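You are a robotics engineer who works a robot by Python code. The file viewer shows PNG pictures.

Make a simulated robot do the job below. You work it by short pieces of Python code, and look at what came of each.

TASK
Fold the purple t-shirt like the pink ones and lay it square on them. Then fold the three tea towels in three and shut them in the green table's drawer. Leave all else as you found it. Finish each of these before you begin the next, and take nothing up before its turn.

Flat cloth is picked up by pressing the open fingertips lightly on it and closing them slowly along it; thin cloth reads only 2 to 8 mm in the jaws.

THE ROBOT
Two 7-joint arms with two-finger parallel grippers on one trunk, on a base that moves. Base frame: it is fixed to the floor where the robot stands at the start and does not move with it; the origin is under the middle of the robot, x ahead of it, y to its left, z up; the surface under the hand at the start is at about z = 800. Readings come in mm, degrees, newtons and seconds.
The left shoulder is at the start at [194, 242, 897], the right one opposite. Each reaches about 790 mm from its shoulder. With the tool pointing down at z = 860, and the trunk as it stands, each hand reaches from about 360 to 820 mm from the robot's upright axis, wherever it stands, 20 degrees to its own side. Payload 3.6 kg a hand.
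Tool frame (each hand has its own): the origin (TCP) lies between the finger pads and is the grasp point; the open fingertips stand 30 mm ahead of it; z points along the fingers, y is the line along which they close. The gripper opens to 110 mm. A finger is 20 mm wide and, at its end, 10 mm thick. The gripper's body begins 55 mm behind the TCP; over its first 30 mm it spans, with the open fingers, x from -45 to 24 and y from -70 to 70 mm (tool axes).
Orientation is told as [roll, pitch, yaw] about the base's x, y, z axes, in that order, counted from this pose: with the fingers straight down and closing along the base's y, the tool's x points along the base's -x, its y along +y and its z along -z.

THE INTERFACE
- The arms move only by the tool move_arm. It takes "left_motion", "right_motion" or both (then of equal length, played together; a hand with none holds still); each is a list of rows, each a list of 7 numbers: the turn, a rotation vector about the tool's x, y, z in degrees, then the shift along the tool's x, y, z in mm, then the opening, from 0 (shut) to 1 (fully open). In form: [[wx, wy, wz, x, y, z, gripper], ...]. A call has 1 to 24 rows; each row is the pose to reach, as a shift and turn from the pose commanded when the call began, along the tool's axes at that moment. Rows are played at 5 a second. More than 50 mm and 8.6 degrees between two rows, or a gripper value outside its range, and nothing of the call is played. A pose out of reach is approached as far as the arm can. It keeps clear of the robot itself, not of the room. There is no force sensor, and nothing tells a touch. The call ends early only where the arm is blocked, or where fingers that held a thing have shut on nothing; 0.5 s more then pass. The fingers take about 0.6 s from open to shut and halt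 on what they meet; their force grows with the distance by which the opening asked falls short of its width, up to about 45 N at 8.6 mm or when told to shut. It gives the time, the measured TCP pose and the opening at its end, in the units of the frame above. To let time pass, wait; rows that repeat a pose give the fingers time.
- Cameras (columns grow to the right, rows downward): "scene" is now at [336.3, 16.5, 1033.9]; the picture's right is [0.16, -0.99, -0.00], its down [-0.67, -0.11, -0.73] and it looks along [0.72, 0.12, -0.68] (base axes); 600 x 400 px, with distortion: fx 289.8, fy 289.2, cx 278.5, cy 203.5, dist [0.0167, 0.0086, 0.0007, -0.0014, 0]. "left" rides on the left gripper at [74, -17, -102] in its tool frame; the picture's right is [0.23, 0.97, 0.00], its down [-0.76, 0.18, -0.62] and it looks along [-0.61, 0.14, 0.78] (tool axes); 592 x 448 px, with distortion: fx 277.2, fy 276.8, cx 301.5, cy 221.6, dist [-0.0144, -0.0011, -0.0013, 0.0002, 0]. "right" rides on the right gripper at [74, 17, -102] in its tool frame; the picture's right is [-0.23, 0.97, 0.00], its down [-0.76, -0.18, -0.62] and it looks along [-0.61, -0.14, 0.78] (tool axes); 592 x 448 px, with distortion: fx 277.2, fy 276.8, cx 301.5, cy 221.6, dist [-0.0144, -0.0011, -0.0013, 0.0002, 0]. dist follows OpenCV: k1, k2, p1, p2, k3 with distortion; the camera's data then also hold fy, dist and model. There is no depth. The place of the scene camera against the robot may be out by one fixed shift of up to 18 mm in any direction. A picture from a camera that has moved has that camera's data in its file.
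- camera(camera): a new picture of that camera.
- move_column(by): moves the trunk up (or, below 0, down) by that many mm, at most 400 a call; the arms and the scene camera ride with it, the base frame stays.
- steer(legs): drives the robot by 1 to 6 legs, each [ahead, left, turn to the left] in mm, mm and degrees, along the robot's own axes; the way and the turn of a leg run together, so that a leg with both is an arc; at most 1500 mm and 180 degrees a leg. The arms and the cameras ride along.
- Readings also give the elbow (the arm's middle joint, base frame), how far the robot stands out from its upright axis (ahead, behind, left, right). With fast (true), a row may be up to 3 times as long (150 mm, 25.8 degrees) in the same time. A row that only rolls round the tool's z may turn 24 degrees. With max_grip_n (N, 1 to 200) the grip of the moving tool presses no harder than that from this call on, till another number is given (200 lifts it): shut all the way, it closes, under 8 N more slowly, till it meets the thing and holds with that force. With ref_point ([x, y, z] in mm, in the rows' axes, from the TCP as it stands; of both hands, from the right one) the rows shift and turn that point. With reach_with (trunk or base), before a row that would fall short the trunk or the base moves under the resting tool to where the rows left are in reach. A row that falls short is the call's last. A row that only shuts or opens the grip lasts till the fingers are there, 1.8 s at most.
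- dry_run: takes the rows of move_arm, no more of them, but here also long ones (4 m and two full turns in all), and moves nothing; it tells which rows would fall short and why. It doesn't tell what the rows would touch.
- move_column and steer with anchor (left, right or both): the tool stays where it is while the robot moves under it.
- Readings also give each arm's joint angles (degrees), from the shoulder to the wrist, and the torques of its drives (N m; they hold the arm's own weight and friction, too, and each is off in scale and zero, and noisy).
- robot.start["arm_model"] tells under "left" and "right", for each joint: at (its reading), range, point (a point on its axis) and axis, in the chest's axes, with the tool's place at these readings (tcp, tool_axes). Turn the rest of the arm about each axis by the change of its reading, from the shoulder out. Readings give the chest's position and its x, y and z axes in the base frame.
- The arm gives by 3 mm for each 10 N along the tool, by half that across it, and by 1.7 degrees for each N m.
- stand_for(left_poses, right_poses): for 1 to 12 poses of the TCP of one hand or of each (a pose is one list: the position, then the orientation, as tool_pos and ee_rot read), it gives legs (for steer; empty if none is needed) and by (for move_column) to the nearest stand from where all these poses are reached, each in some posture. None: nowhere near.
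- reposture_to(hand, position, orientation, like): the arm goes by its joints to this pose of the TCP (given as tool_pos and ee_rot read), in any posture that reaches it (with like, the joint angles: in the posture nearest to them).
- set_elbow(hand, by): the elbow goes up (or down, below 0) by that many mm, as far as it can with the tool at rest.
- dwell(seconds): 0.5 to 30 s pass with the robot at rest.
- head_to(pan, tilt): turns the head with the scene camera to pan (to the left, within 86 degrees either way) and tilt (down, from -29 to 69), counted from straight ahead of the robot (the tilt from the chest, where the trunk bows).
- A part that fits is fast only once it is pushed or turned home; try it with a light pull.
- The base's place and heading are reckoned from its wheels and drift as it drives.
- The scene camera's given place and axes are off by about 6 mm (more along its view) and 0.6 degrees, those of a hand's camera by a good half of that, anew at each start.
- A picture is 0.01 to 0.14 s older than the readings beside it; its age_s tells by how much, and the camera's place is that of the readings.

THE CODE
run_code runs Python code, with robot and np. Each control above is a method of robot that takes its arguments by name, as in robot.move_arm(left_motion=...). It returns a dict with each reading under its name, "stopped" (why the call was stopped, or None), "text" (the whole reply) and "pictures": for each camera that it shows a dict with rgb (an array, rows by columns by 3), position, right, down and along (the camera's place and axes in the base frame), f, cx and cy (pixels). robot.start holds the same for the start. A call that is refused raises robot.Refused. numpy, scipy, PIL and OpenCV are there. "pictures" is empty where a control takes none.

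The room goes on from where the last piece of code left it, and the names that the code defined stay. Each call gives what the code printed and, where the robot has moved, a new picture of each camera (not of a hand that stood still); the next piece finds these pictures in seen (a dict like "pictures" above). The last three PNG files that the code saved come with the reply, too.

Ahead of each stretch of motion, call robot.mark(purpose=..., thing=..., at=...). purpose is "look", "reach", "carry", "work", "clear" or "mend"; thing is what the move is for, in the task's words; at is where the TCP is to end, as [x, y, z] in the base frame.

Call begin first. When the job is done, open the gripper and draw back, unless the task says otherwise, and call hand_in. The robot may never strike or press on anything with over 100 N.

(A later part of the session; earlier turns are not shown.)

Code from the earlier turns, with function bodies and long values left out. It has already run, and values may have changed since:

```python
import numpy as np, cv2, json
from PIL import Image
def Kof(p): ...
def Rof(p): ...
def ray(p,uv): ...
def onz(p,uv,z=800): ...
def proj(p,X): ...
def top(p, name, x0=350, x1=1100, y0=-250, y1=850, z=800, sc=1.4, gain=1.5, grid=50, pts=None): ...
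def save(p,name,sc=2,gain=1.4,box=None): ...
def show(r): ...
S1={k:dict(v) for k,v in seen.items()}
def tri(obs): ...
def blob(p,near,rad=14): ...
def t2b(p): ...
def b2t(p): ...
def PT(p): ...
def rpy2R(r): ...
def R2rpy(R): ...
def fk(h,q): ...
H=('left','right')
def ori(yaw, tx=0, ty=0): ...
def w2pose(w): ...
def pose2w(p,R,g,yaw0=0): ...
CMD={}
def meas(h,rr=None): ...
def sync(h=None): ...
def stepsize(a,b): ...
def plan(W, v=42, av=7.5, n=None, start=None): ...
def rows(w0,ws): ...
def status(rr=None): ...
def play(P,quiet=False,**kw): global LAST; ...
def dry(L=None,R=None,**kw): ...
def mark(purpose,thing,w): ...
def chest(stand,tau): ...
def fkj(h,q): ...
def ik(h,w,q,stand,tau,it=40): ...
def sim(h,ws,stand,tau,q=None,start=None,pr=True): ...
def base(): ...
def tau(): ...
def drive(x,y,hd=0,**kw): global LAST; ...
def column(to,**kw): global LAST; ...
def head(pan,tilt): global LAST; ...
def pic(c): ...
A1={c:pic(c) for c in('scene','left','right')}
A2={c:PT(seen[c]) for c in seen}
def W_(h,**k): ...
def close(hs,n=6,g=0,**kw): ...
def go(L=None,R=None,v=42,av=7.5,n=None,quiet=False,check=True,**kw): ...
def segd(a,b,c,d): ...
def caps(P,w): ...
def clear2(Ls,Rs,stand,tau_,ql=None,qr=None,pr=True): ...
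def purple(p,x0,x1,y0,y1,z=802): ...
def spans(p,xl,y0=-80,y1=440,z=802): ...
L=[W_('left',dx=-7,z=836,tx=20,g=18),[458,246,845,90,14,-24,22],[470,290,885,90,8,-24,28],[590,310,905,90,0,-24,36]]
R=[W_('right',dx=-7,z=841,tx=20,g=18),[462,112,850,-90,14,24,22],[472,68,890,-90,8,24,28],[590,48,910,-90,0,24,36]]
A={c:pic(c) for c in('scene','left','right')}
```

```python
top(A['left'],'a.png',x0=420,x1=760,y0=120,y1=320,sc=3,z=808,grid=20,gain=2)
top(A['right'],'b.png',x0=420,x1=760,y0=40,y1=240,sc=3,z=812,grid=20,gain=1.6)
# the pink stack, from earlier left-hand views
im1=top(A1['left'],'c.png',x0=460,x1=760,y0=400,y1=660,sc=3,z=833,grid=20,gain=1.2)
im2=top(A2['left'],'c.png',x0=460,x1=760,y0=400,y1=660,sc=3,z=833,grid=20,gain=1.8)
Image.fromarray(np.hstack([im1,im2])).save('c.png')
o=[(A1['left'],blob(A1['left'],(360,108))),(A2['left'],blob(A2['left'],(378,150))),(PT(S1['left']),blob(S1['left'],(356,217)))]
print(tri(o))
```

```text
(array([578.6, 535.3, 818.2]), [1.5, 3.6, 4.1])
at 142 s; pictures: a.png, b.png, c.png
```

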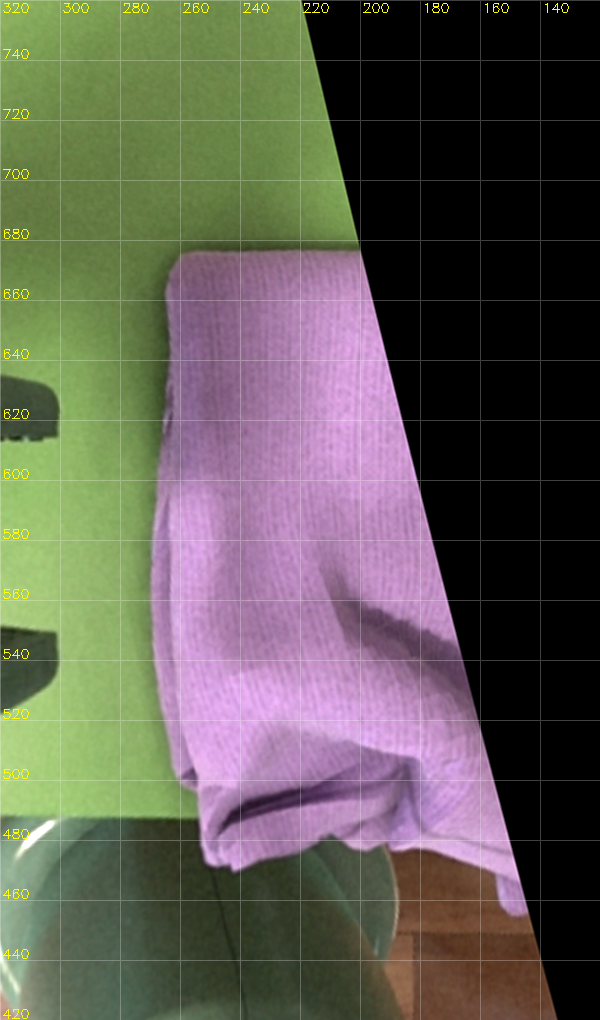

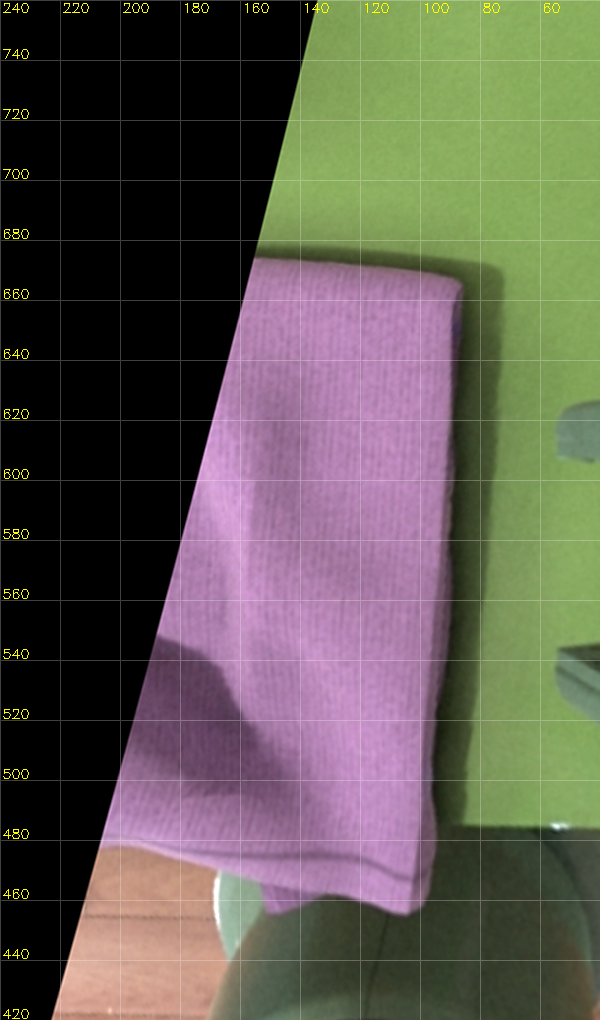

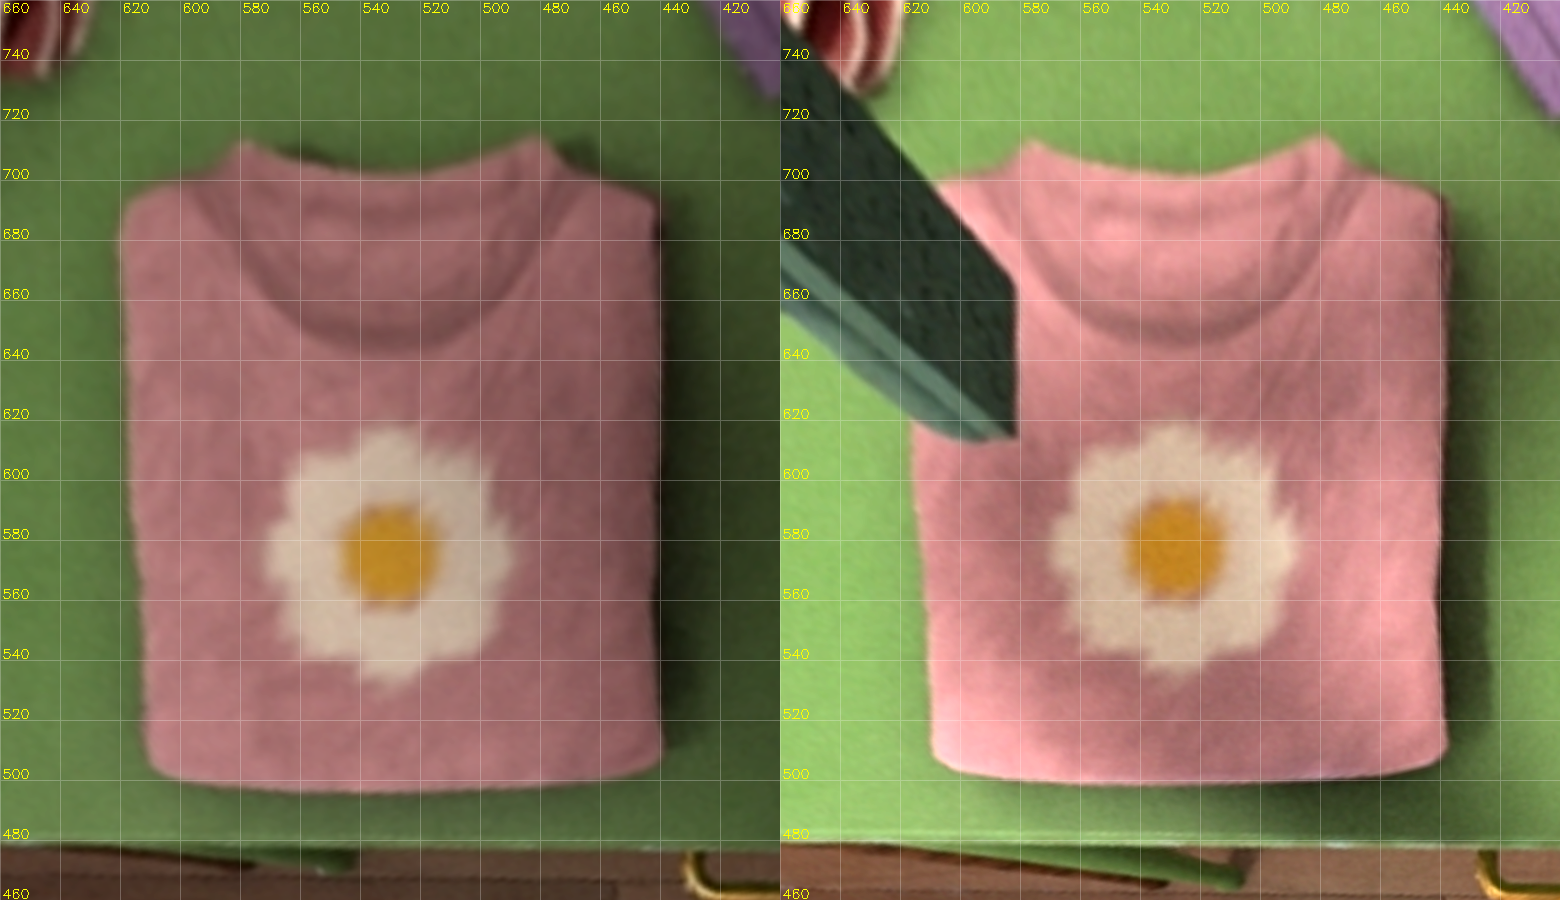

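```python
mark('reach','purple t-shirt',[661,229,830])
go([[655,245,850,90,-8,-24,40],[661,229,822,90,-10,-24,40],[661,229,802.5,90,-10,-24,40]],[[650,110,855,-90,-8,24,40],[656,125,827,-90,-10,24,40],[656,125,807.5,-90,-10,24,40]],v=[42,25,10])
A={c:pic(c) for c in('left','right')}
save(A['left'],'a.png',3,gain=2,box=(150,60,450,280));save(A['right'],'b.png',3,gain=2,box=(150,60,450,280))
```

```text
left cmd [661.  229.  802.5  90.  -10.  -24.   40. ] meas [661.3 226.8 802.6  89.9  -9.7 -23.8  39.5] q [ 97  18 -98  60 -89  84 -78] tq [16.99, 1.2, 6.53, 0.3]
right cmd [656.  125.  807.5 -90.  -10.   24.   40. ] meas [655.5 123.2 808.1 -90.3  -9.8  23.8  39.3] q [ 94  19 -90  62 -98  89 -77] tq [17.9, 0.04, 5.8, 1.75]
base [ 61.1 178.2] -0.6 trunk [-215.0, 548.0] t 143.6 stopped None
at 144 s; pictures: scene, right, left, a.png, b.png
```

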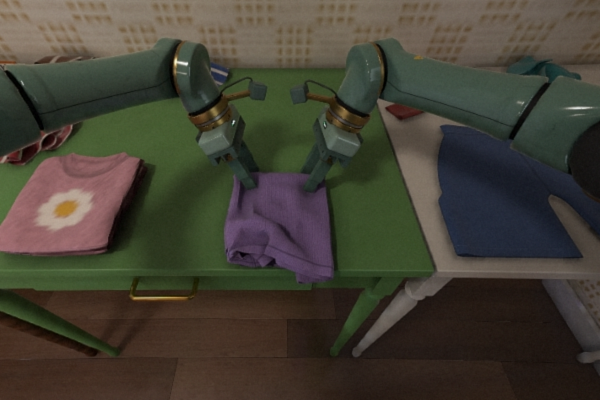

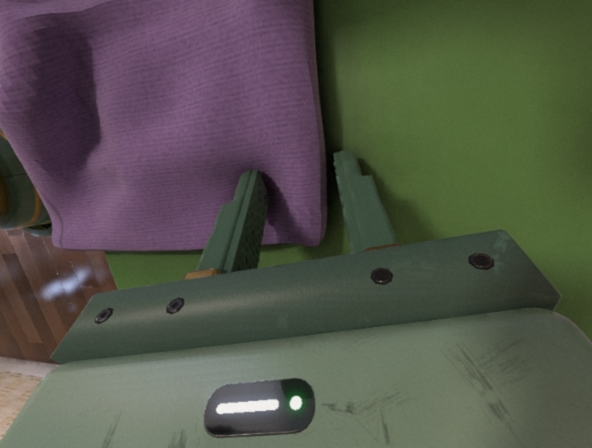

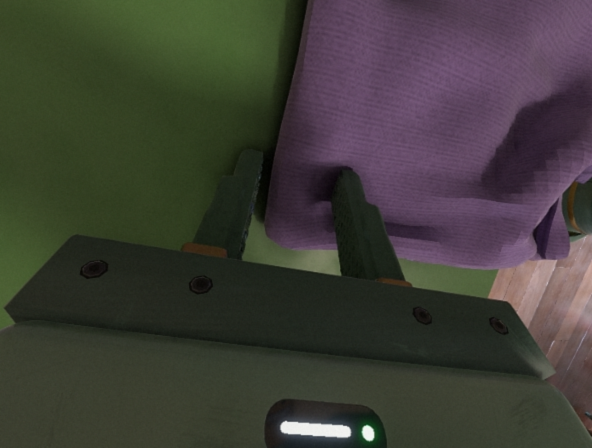

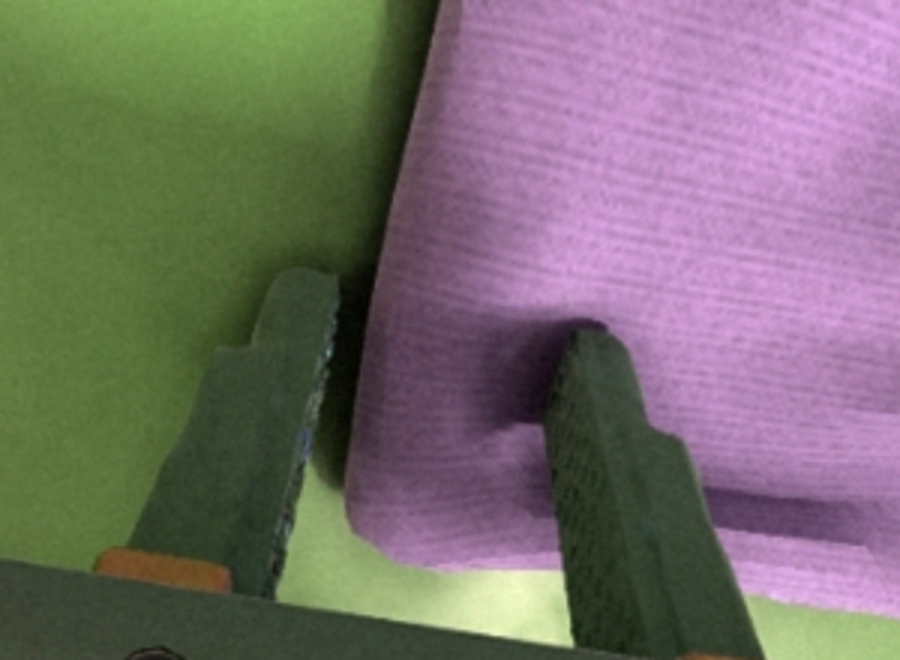

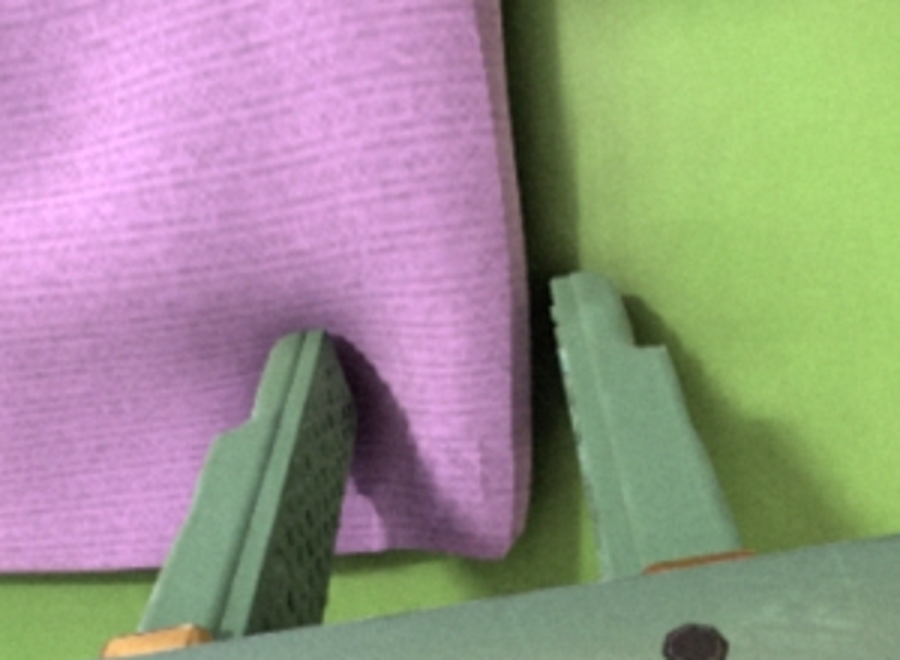

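```python
mark('carry','purple t-shirt',CMD['left'])
close(H,n=6)
A={c:pic(c) for c in('left','right')}
save(A['left'],'a.png',3,gain=2,box=(150,60,450,280));save(A['right'],'b.png',3,gain=2,box=(150,60,450,280))
```

```text
left cmd [661.  229.  802.5  90.  -10.  -24.    0. ] meas [660.9 226.9 804.   90.1 -10.  -24.    8.6] q [ 97  18 -98  60 -89  84 -79] tq [16.12, 0.78, 5.54, -0.11]
right cmd [656.  125.  807.5 -90.  -10.   24.    0. ] meas [655.4 123.1 809.6 -90.3  -9.9  24.1   8.6] q [ 94  19 -89  62 -98  89 -78] tq [16.85, -0.15, 4.78, 1.45]
base [ 61.  178.2] -0.6 trunk [-215.0, 548.0] t 150.8 stopped None
at 151 s; pictures: scene, right, left, a.png, b.png
```

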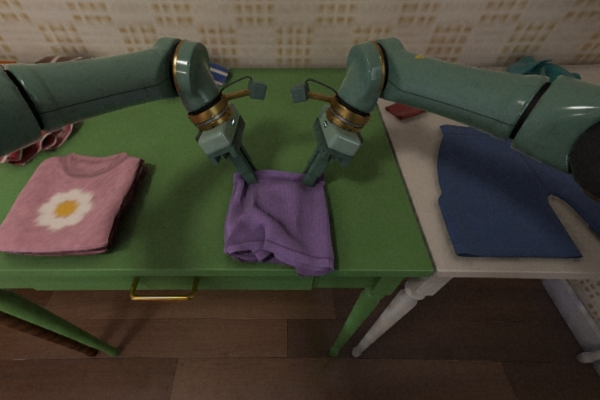

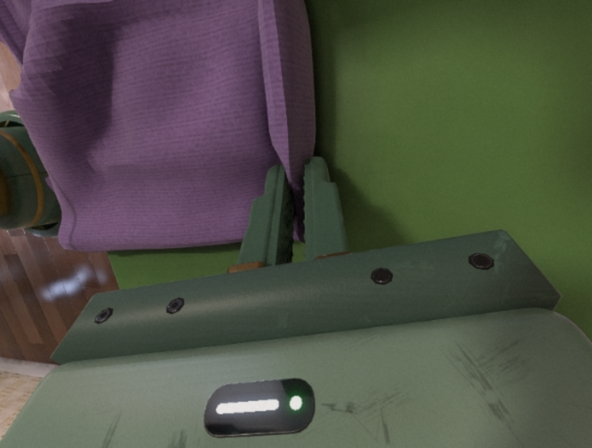

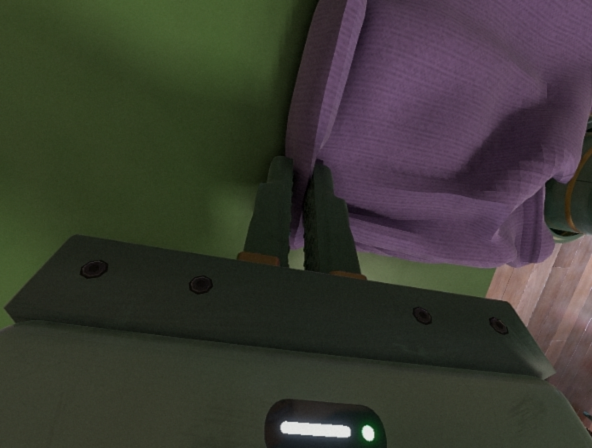

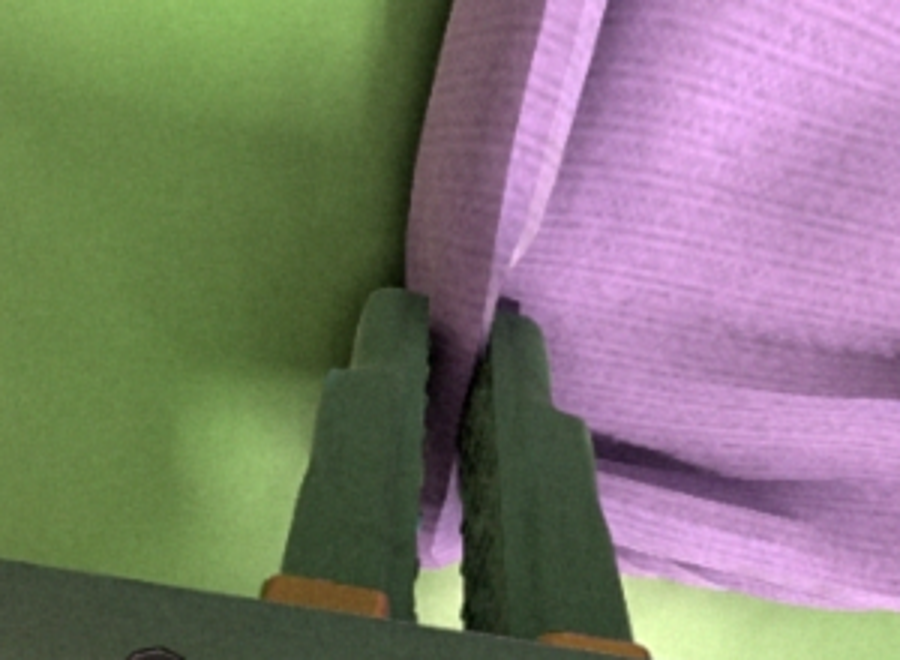

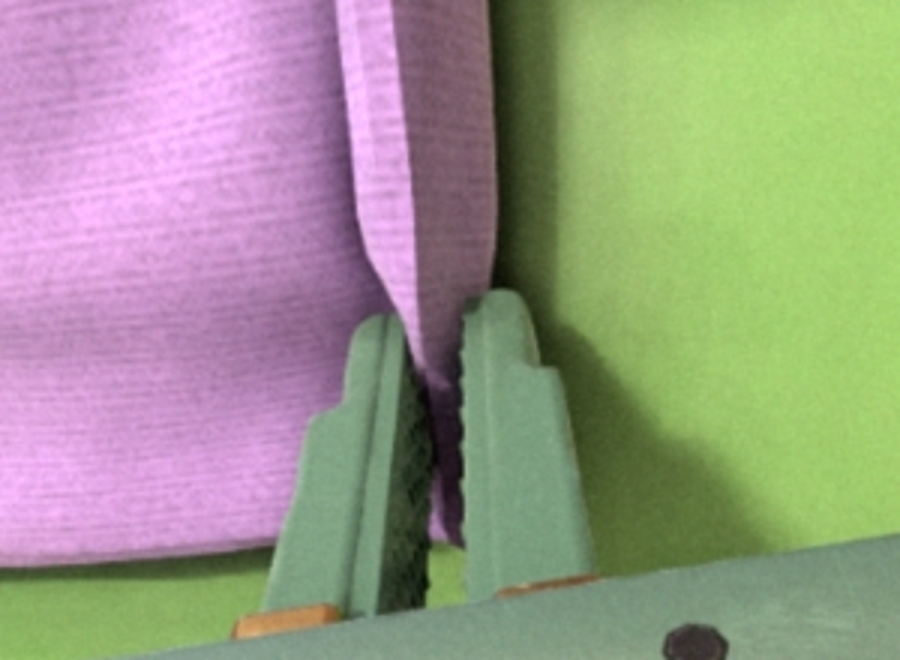

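```python
mark('carry','purple t-shirt',[715,580,1100])
go([[663,229,850,90,-6,-24,0],[690,229,980,90,4,-24,0],[725,228,1075,90,12,-24,0]],[[659,125,855,-90,-6,24,0],[687,125,985,-90,4,24,0],[722,124,1080,-90,12,24,0]],v=30,quiet=True)
head(0,46)
drive(35,531,0)
A={c:pic(c) for c in('scene','left','right')}
save(A['scene'],'a.png',3.2,gain=1.7,box=(100,0,480,400))
```

```text
left cmd [ 697.3  584.3 1075.    90.5   12.3  -23.8    0. ] meas [ 697.3  584.3 1075.    90.5   12.3  -23.8    7.8] q [124  18 -93  59 -93  92 -75] tq [17.91, 0.9, 6.43, -2.1]
right cmd [ 695.6  480.9 1079.5  -89.8   12.1   24.     0. ] meas [ 695.6  480.9 1079.5  -89.8   12.1   24.     7.8] q [ 121   18  -85   60 -102   97  -75] tq [18.94, 0.13, 6.42, 0.68]
base [ 33.5 529. ] 0.0 trunk [-215.0, 548.0] t 157.5 stopped None
at 158 s; pictures: scene, right, left, a.png
```

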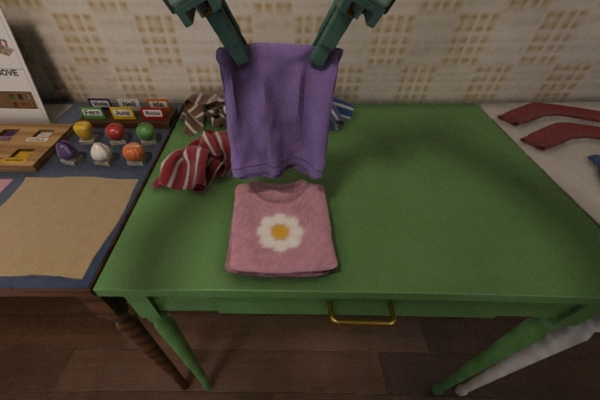

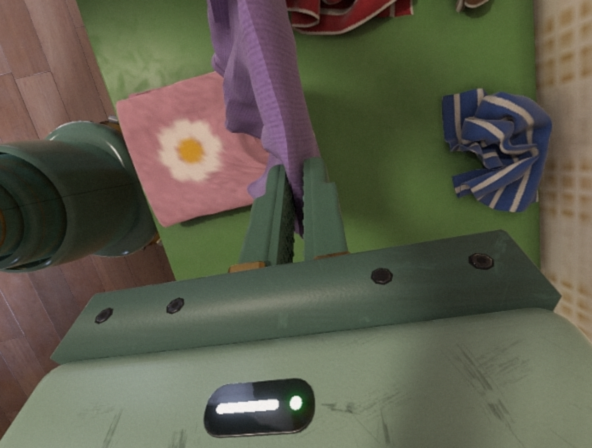

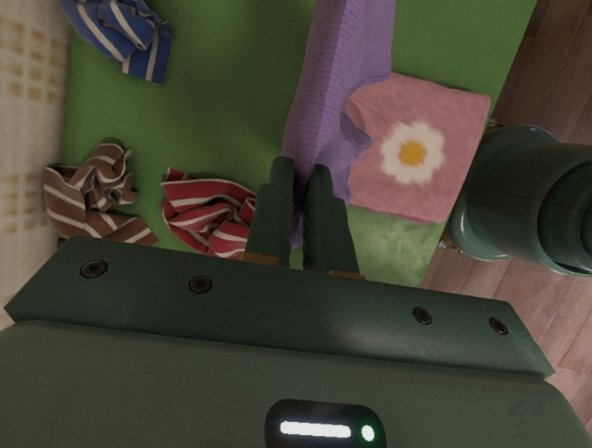

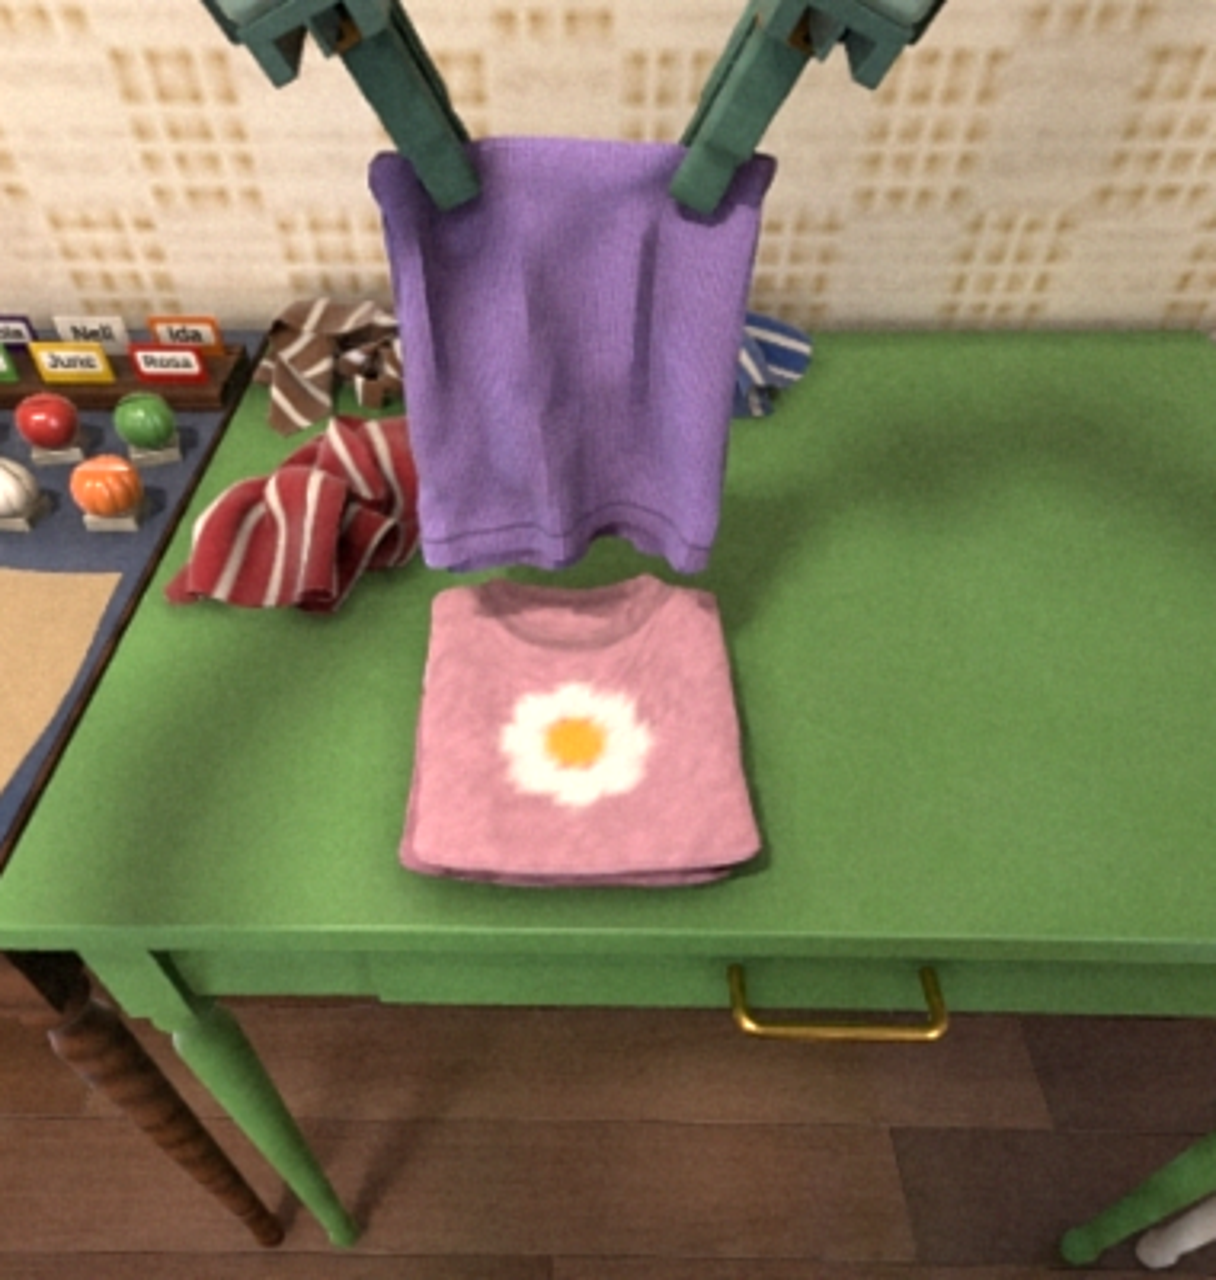

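```python
status()
A={c:pic(c) for c in('scene','left','right')}
print('flower',tri([(A['left'],blob(A['left'],(412,153))),(A['right'],blob(A['right'],(190,150)))]), tri([(A['scene'],blob(A['scene'],(279,232))),(A['right'],blob(A['right'],(190,150))),(A['left'],blob(A['left'],(412,153)))]))
ims=[top(A[c],'c.png',x0=460,x1=760,y0=400,y1=660,sc=2,z=z,grid=20,gain=1.5) for c,z in(('left',828),('scene',833),('right',833))]
Image.fromarray(np.hstack(ims)).save('a.png')
def onx(p,uv,x):
    d=ray(p,uv)[0];o=p['position'];return o+d*(x-o[0])/d[0]
for uv in[(233,177),(321,177),(216,52),(342,50),(280,43)]: print(uv,onx(A['scene'],uv,690))
save(A['left'],'b.png',3.5,gain=1.8,box=(250,0,520,260));save(A['right'],'c.png',3.5,gain=1.5,box=(90,0,360,260))
```

```text
left cmd [ 697.3  584.3 1075.    90.5   12.3  -23.8    0. ] meas [ 697.3  584.3 1075.    90.5   12.3  -23.8    7.8] q [124  18 -93  59 -93  92 -75] tq [17.91, 0.9, 6.43, -2.1]
right cmd [ 695.6  480.9 1079.5  -89.8   12.1   24.     0. ] meas [ 695.6  480.9 1079.5  -89.8   12.1   24.     7.8] q [ 121   18  -85   60 -102   97  -75] tq [18.94, 0.13, 6.42, 0.68]
base [ 33.5 529. ] 0.0 trunk [-215.0, 548.0] t 157.5 stopped None
flower (array([585.3, 534.5, 838.1]), [1.8, 1.8]) (array([581.4, 533.6, 822.7]), [1.9, 3.0, 2.0])
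(233, 177) [690.  625.2 858.3]
(321, 177) [690.  450.3 859.5]
(216, 52) [ 690.   622.5 1090. ]
(342, 50) [ 690.   445.8 1093.3]
(280, 43) [ 690.   532.5 1102. ]
at 159 s; pictures: a.png, b.png, c.png
```

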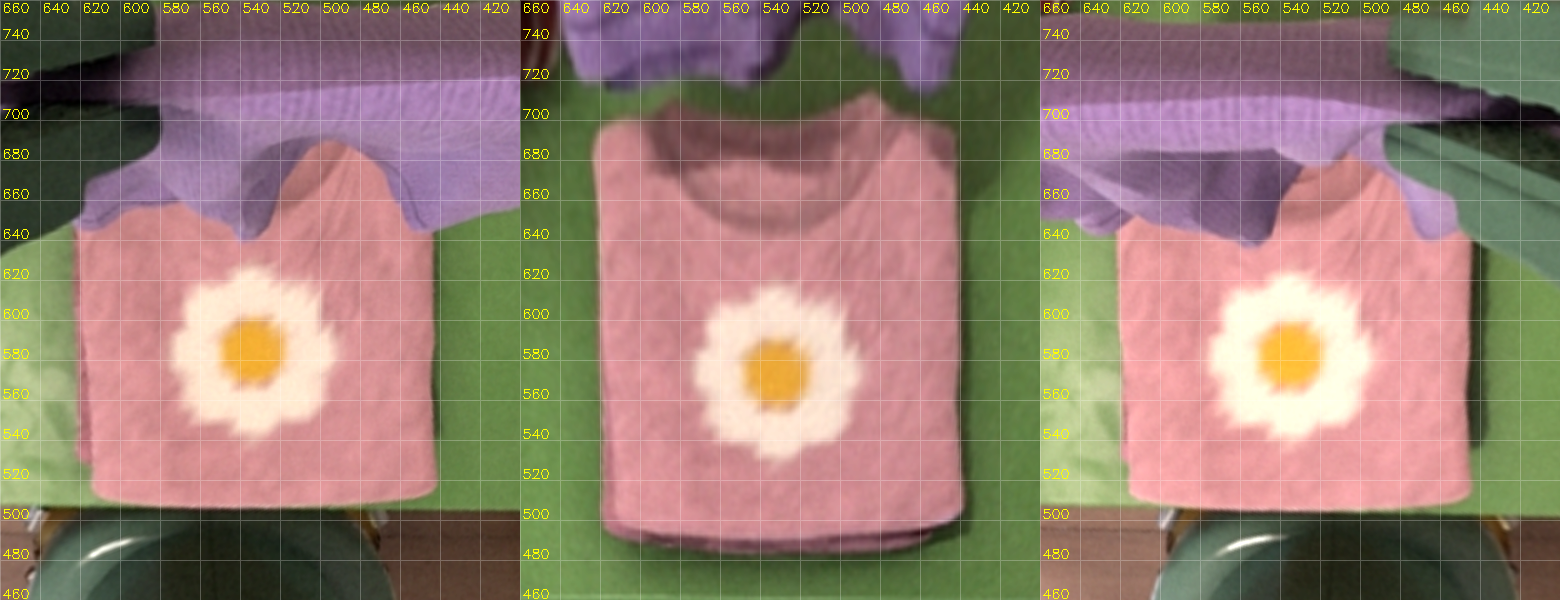

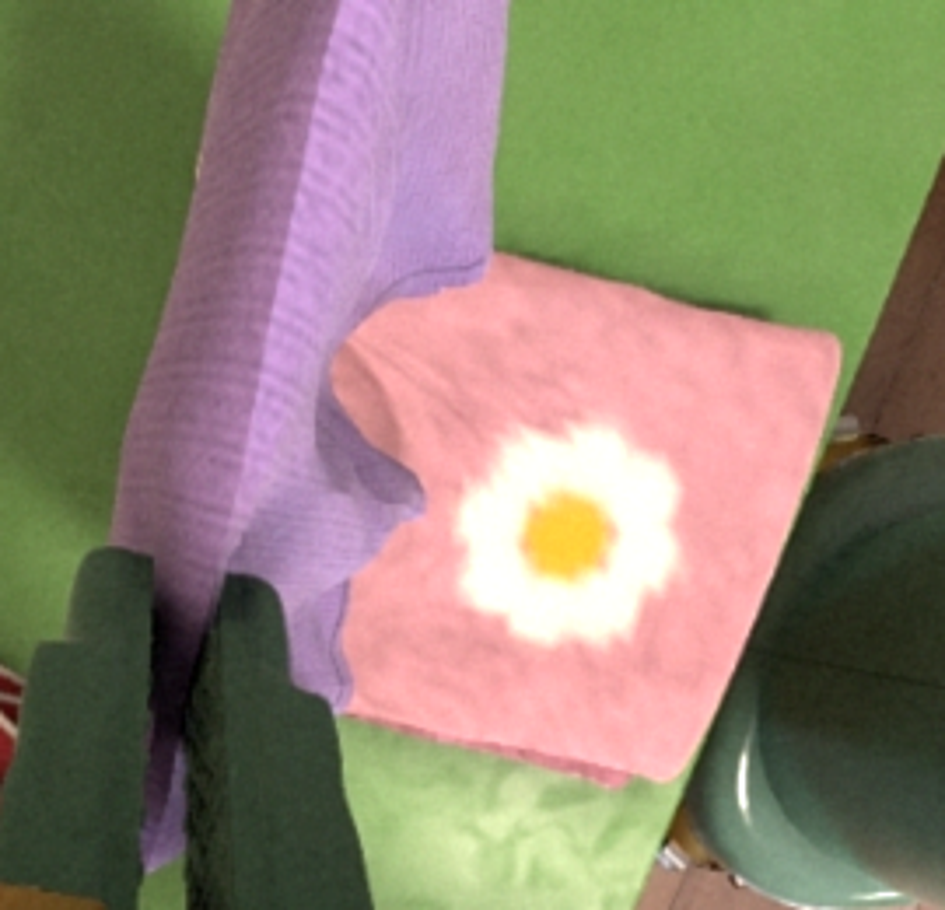

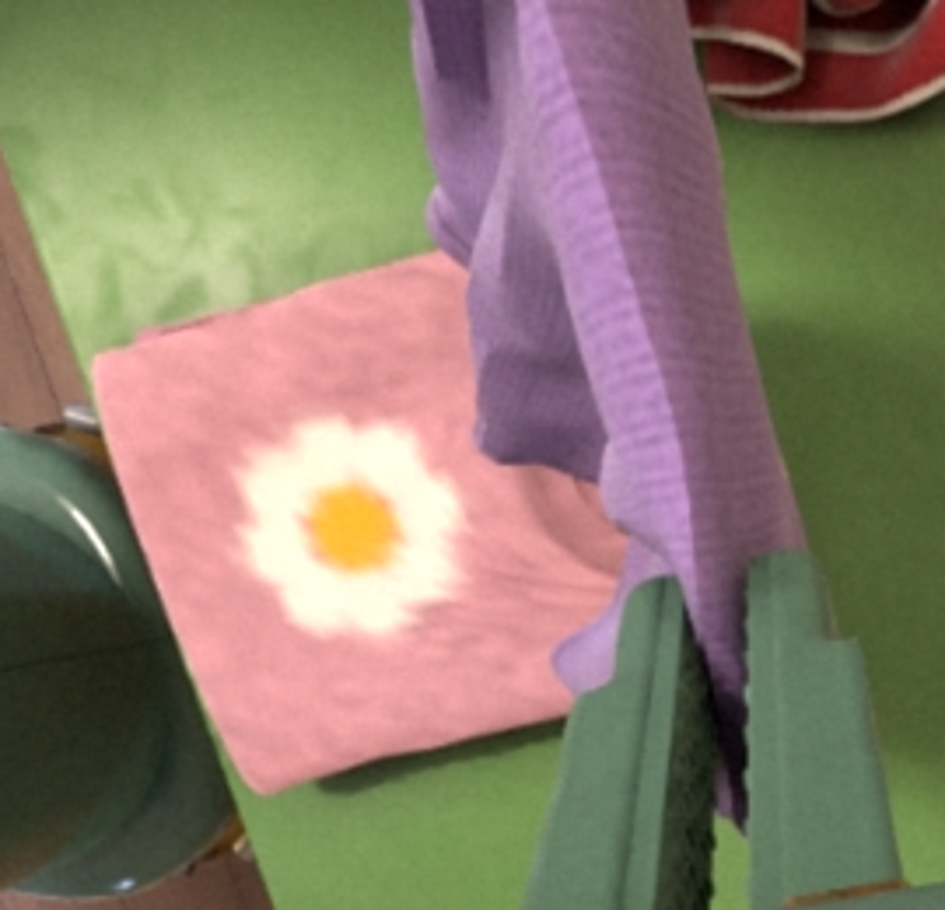

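```python
mark('carry','purple t-shirt',[526,586,875])
L=[[750,586,1060,90,16,-24,0],[762,586,1024,90,18,-24,0],[690,586,1016,90,20,-24,0],[635,586,968,90,24,-24,0]]
R=[[748,483,1064,-90,16,24,0],[760,483,1028,-90,18,24,0],[688,483,1020,-90,20,24,0],[633,483,972,-90,24,24,0]]
go(L,R,v=[25,20,20,20])
A={c:pic(c) for c in('scene','left','right')}
save(A['left'],'b.png',3,gain=1.8,box=(130,0,520,280));save(A['right'],'c.png',3,gain=1.5,box=(70,0,460,280))
```

```text
left cmd [635. 586. 968.  90.  24. -24.   0.] meas [634.8 585.9 968.   89.9  23.8 -24.2   7.6] q [ 115   34  -95  101 -112   68  -38] tq [14.28, 1.0, 8.0, -1.38]
right cmd [633. 483. 972. -90.  24.  24.   0.] meas [632.2 484.1 972.5 -90.1  23.8  23.9   7.8] q [ 110   34  -87  102 -120   76  -40] tq [16.23, -0.77, 7.59, 0.45]
base [ 33.5 529.1] 0.0 trunk [-215.0, 548.0] t 161.6 stopped None
at 162 s; pictures: scene, right, left, b.png, c.png
```

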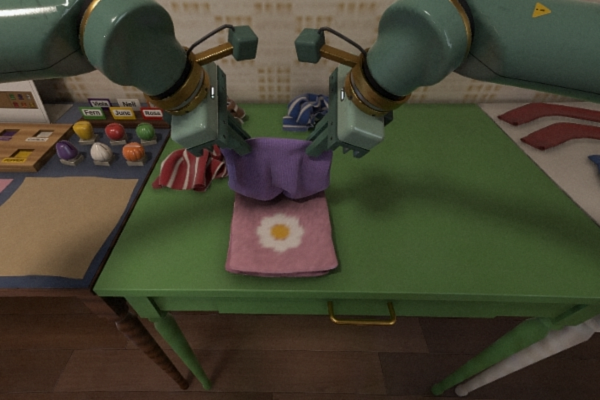

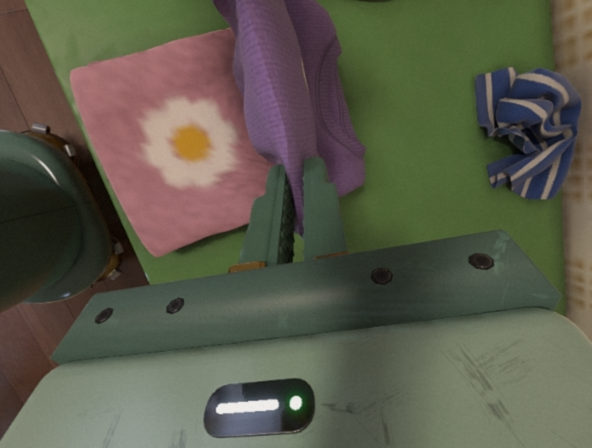

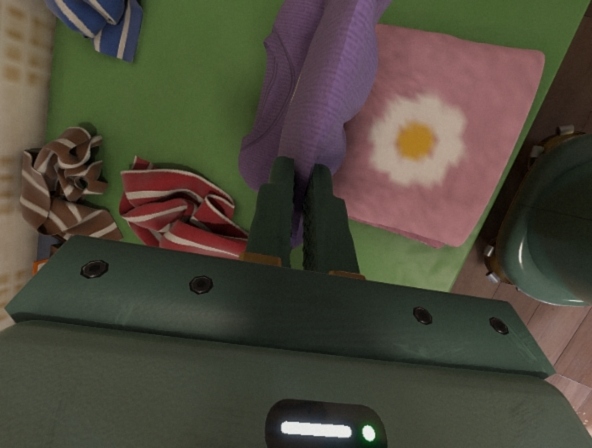

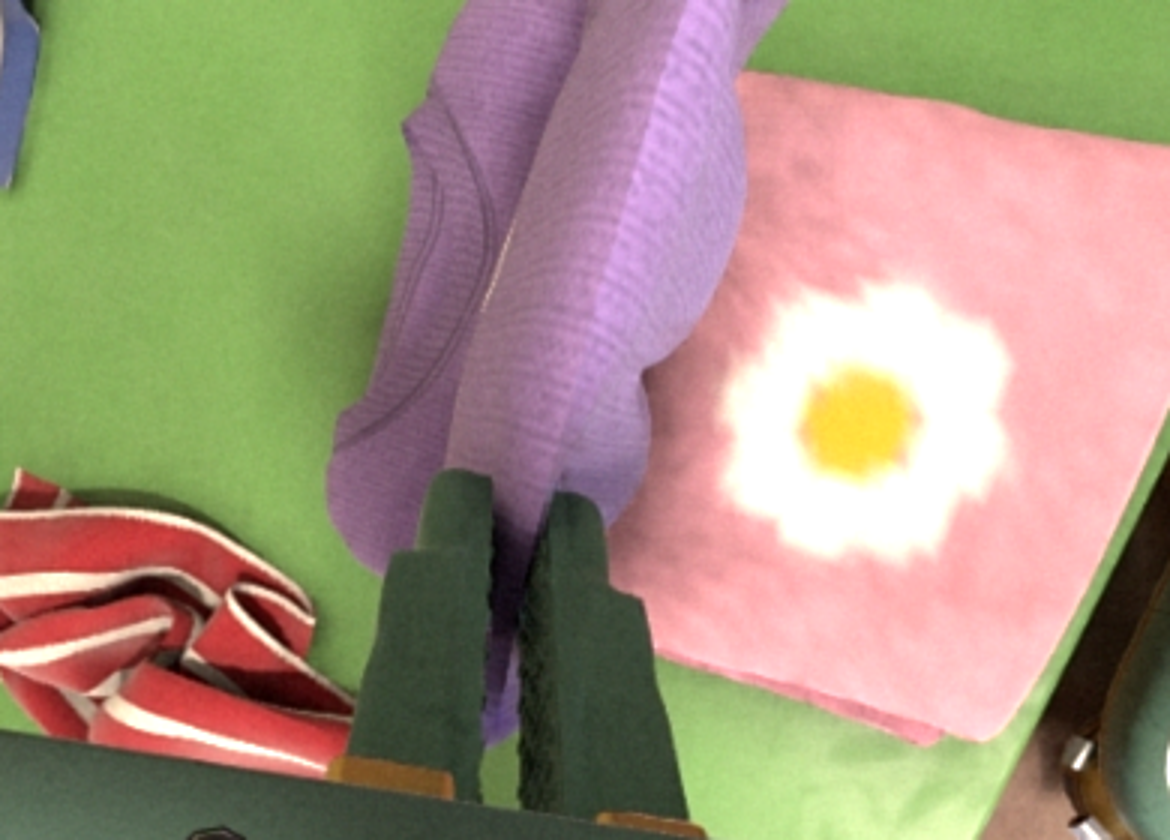

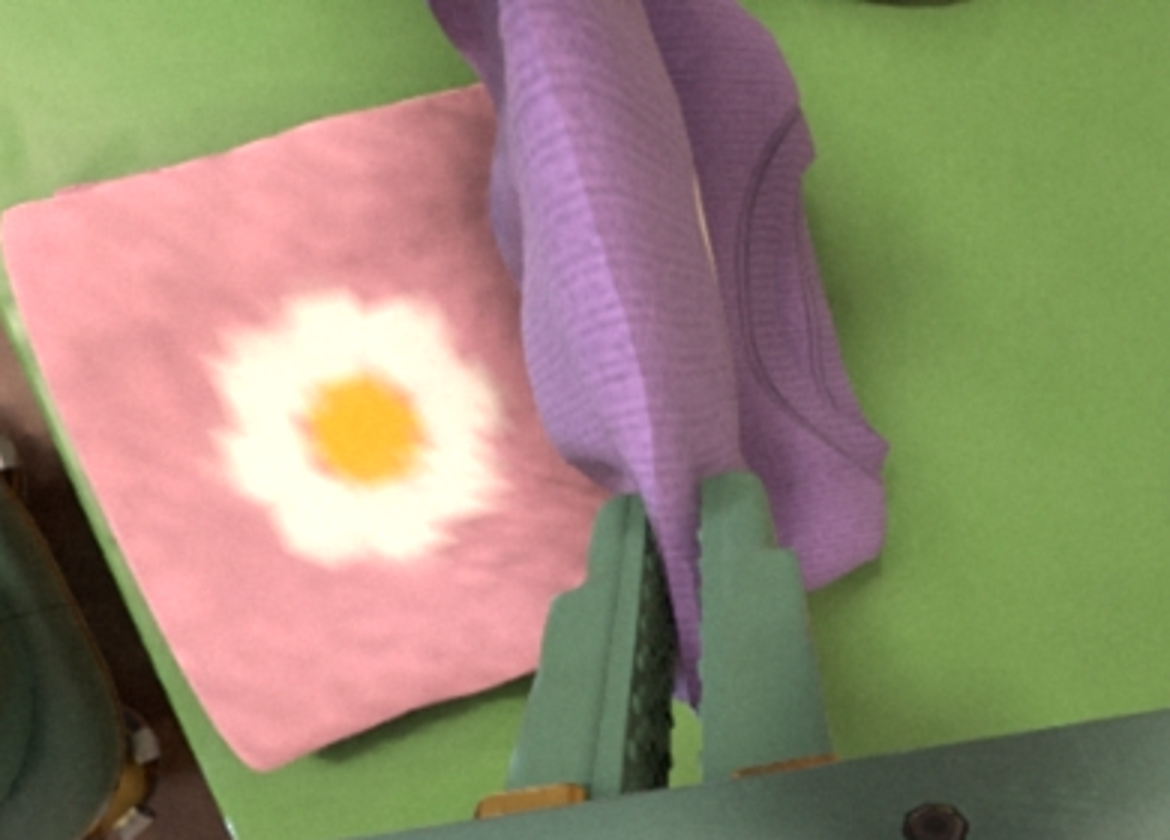

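```python
print(onz(A['right'],(365,148),842),onz(A['right'],(341,52),842),onz(A['left'],(264,41),838),onz(A['left'],(242,139),838))
L=[[575,586,905,90,29,-24,0],[526,586,851,90,33,-24,0]]
R=[[573,483,909,-90,29,24,0],[524,483,855,-90,33,24,0]]
go(L,R,v=18)
A={c:pic(c) for c in('scene','left','right')}
ims=[top(A[c],'c.png',x0=460,x1=780,y0=400,y1=660,sc=2,z=z,grid=20,gain=1.6) for c,z in(('left',845),('scene',850),('right',850))]
Image.fromarray(np.hstack(ims)).save('a.png')
```

```text
[749.4 481.5 842. ] [748.4 579.4 842. ] [750.9 480.4 838. ] [748.9 577.9 838. ]
left cmd [526. 586. 851.  90.  33. -24.   0.] meas [525.9 585.7 851.2  90.   33.2 -24.    7.8] q [ 101   40 -105  132 -161   70   -2] tq [11.07, 1.04, 5.8, 1.43]
right cmd [524. 483. 855. -90.  33.  24.   0.] meas [523.4 484.1 856.2 -89.7  33.2  24.1   8. ] q [  95   40  -98  132 -163   77   -8] tq [11.38, -0.8, 5.43, 2.67]
base [ 33.5 529.1] 0.0 trunk [-215.0, 548.0] t 167.9 stopped None
at 168 s; pictures: scene, right, left, c.png, a.png
```

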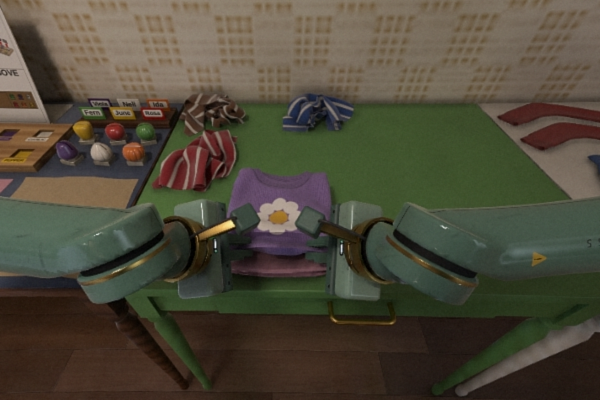

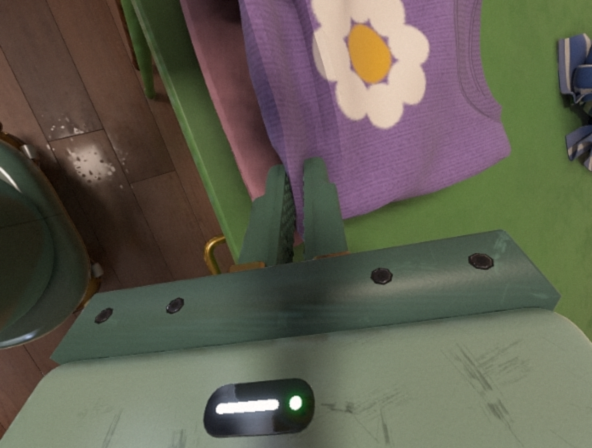

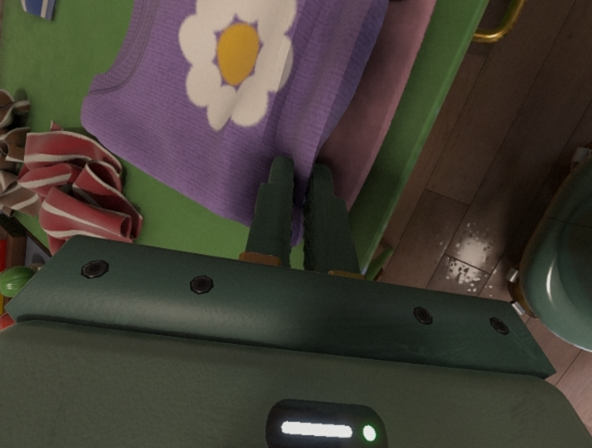

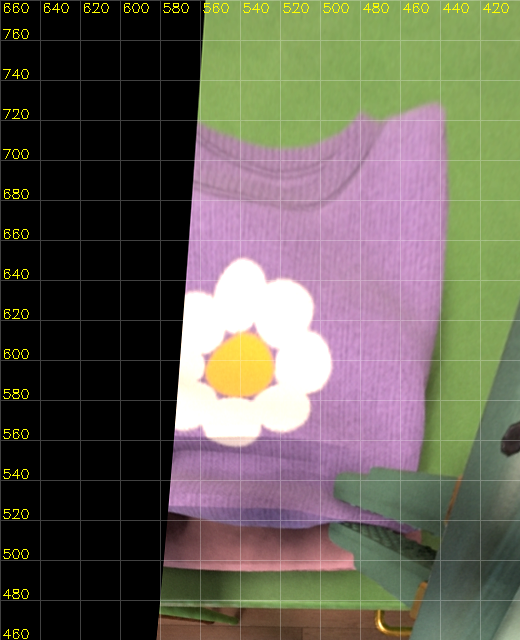

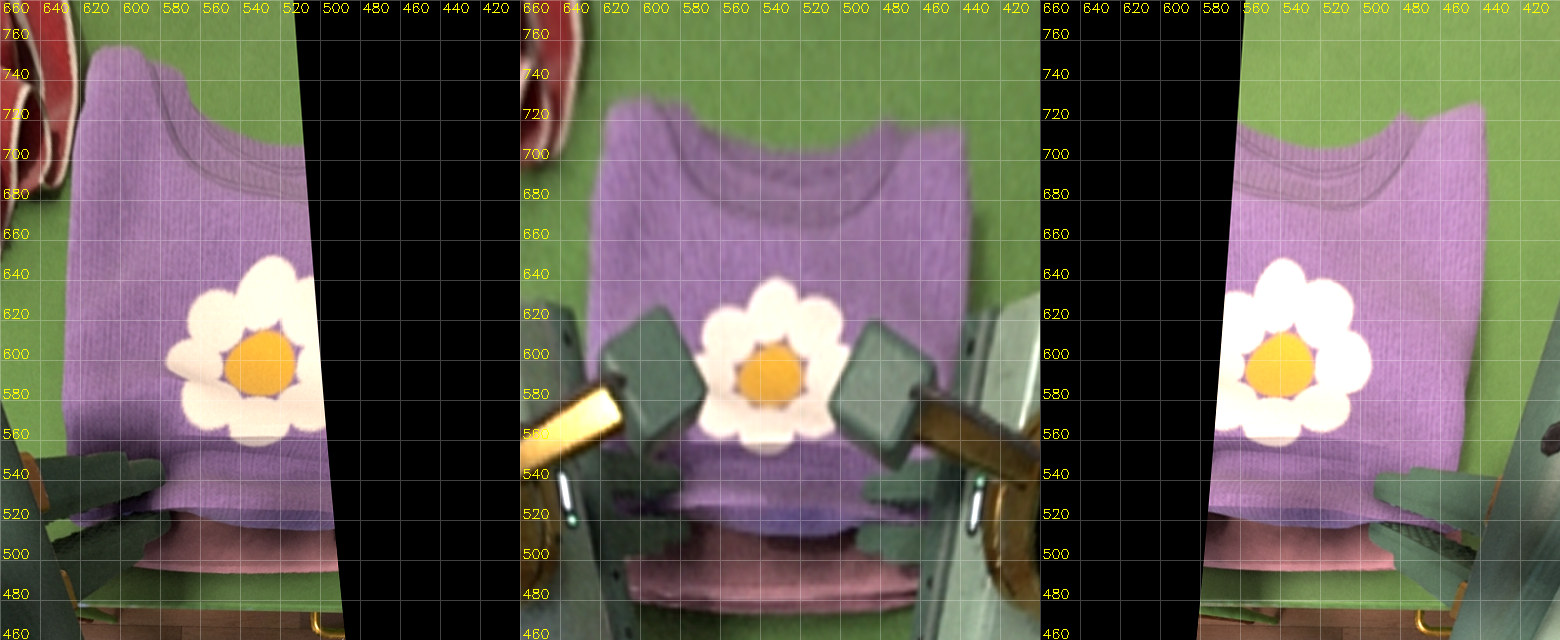

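```python
save(A['scene'],'a.png',8,gain=1.8,box=(210,155,350,285))
save(A['left'],'b.png',4,gain=1.8,box=(60,0,400,260));save(A['right'],'c.png',4,gain=1.5,box=(190,0,530,260))
fl=tri([(A['left'],blob(A['left'],(239,53),40)),(A['right'],blob(A['right'],(368,53),40))]);print(fl)
```

```text
(array([578.7, 535.3, 866.6]), [1.3, 1.3])
at 168 s; pictures: a.png, b.png, c.png
```

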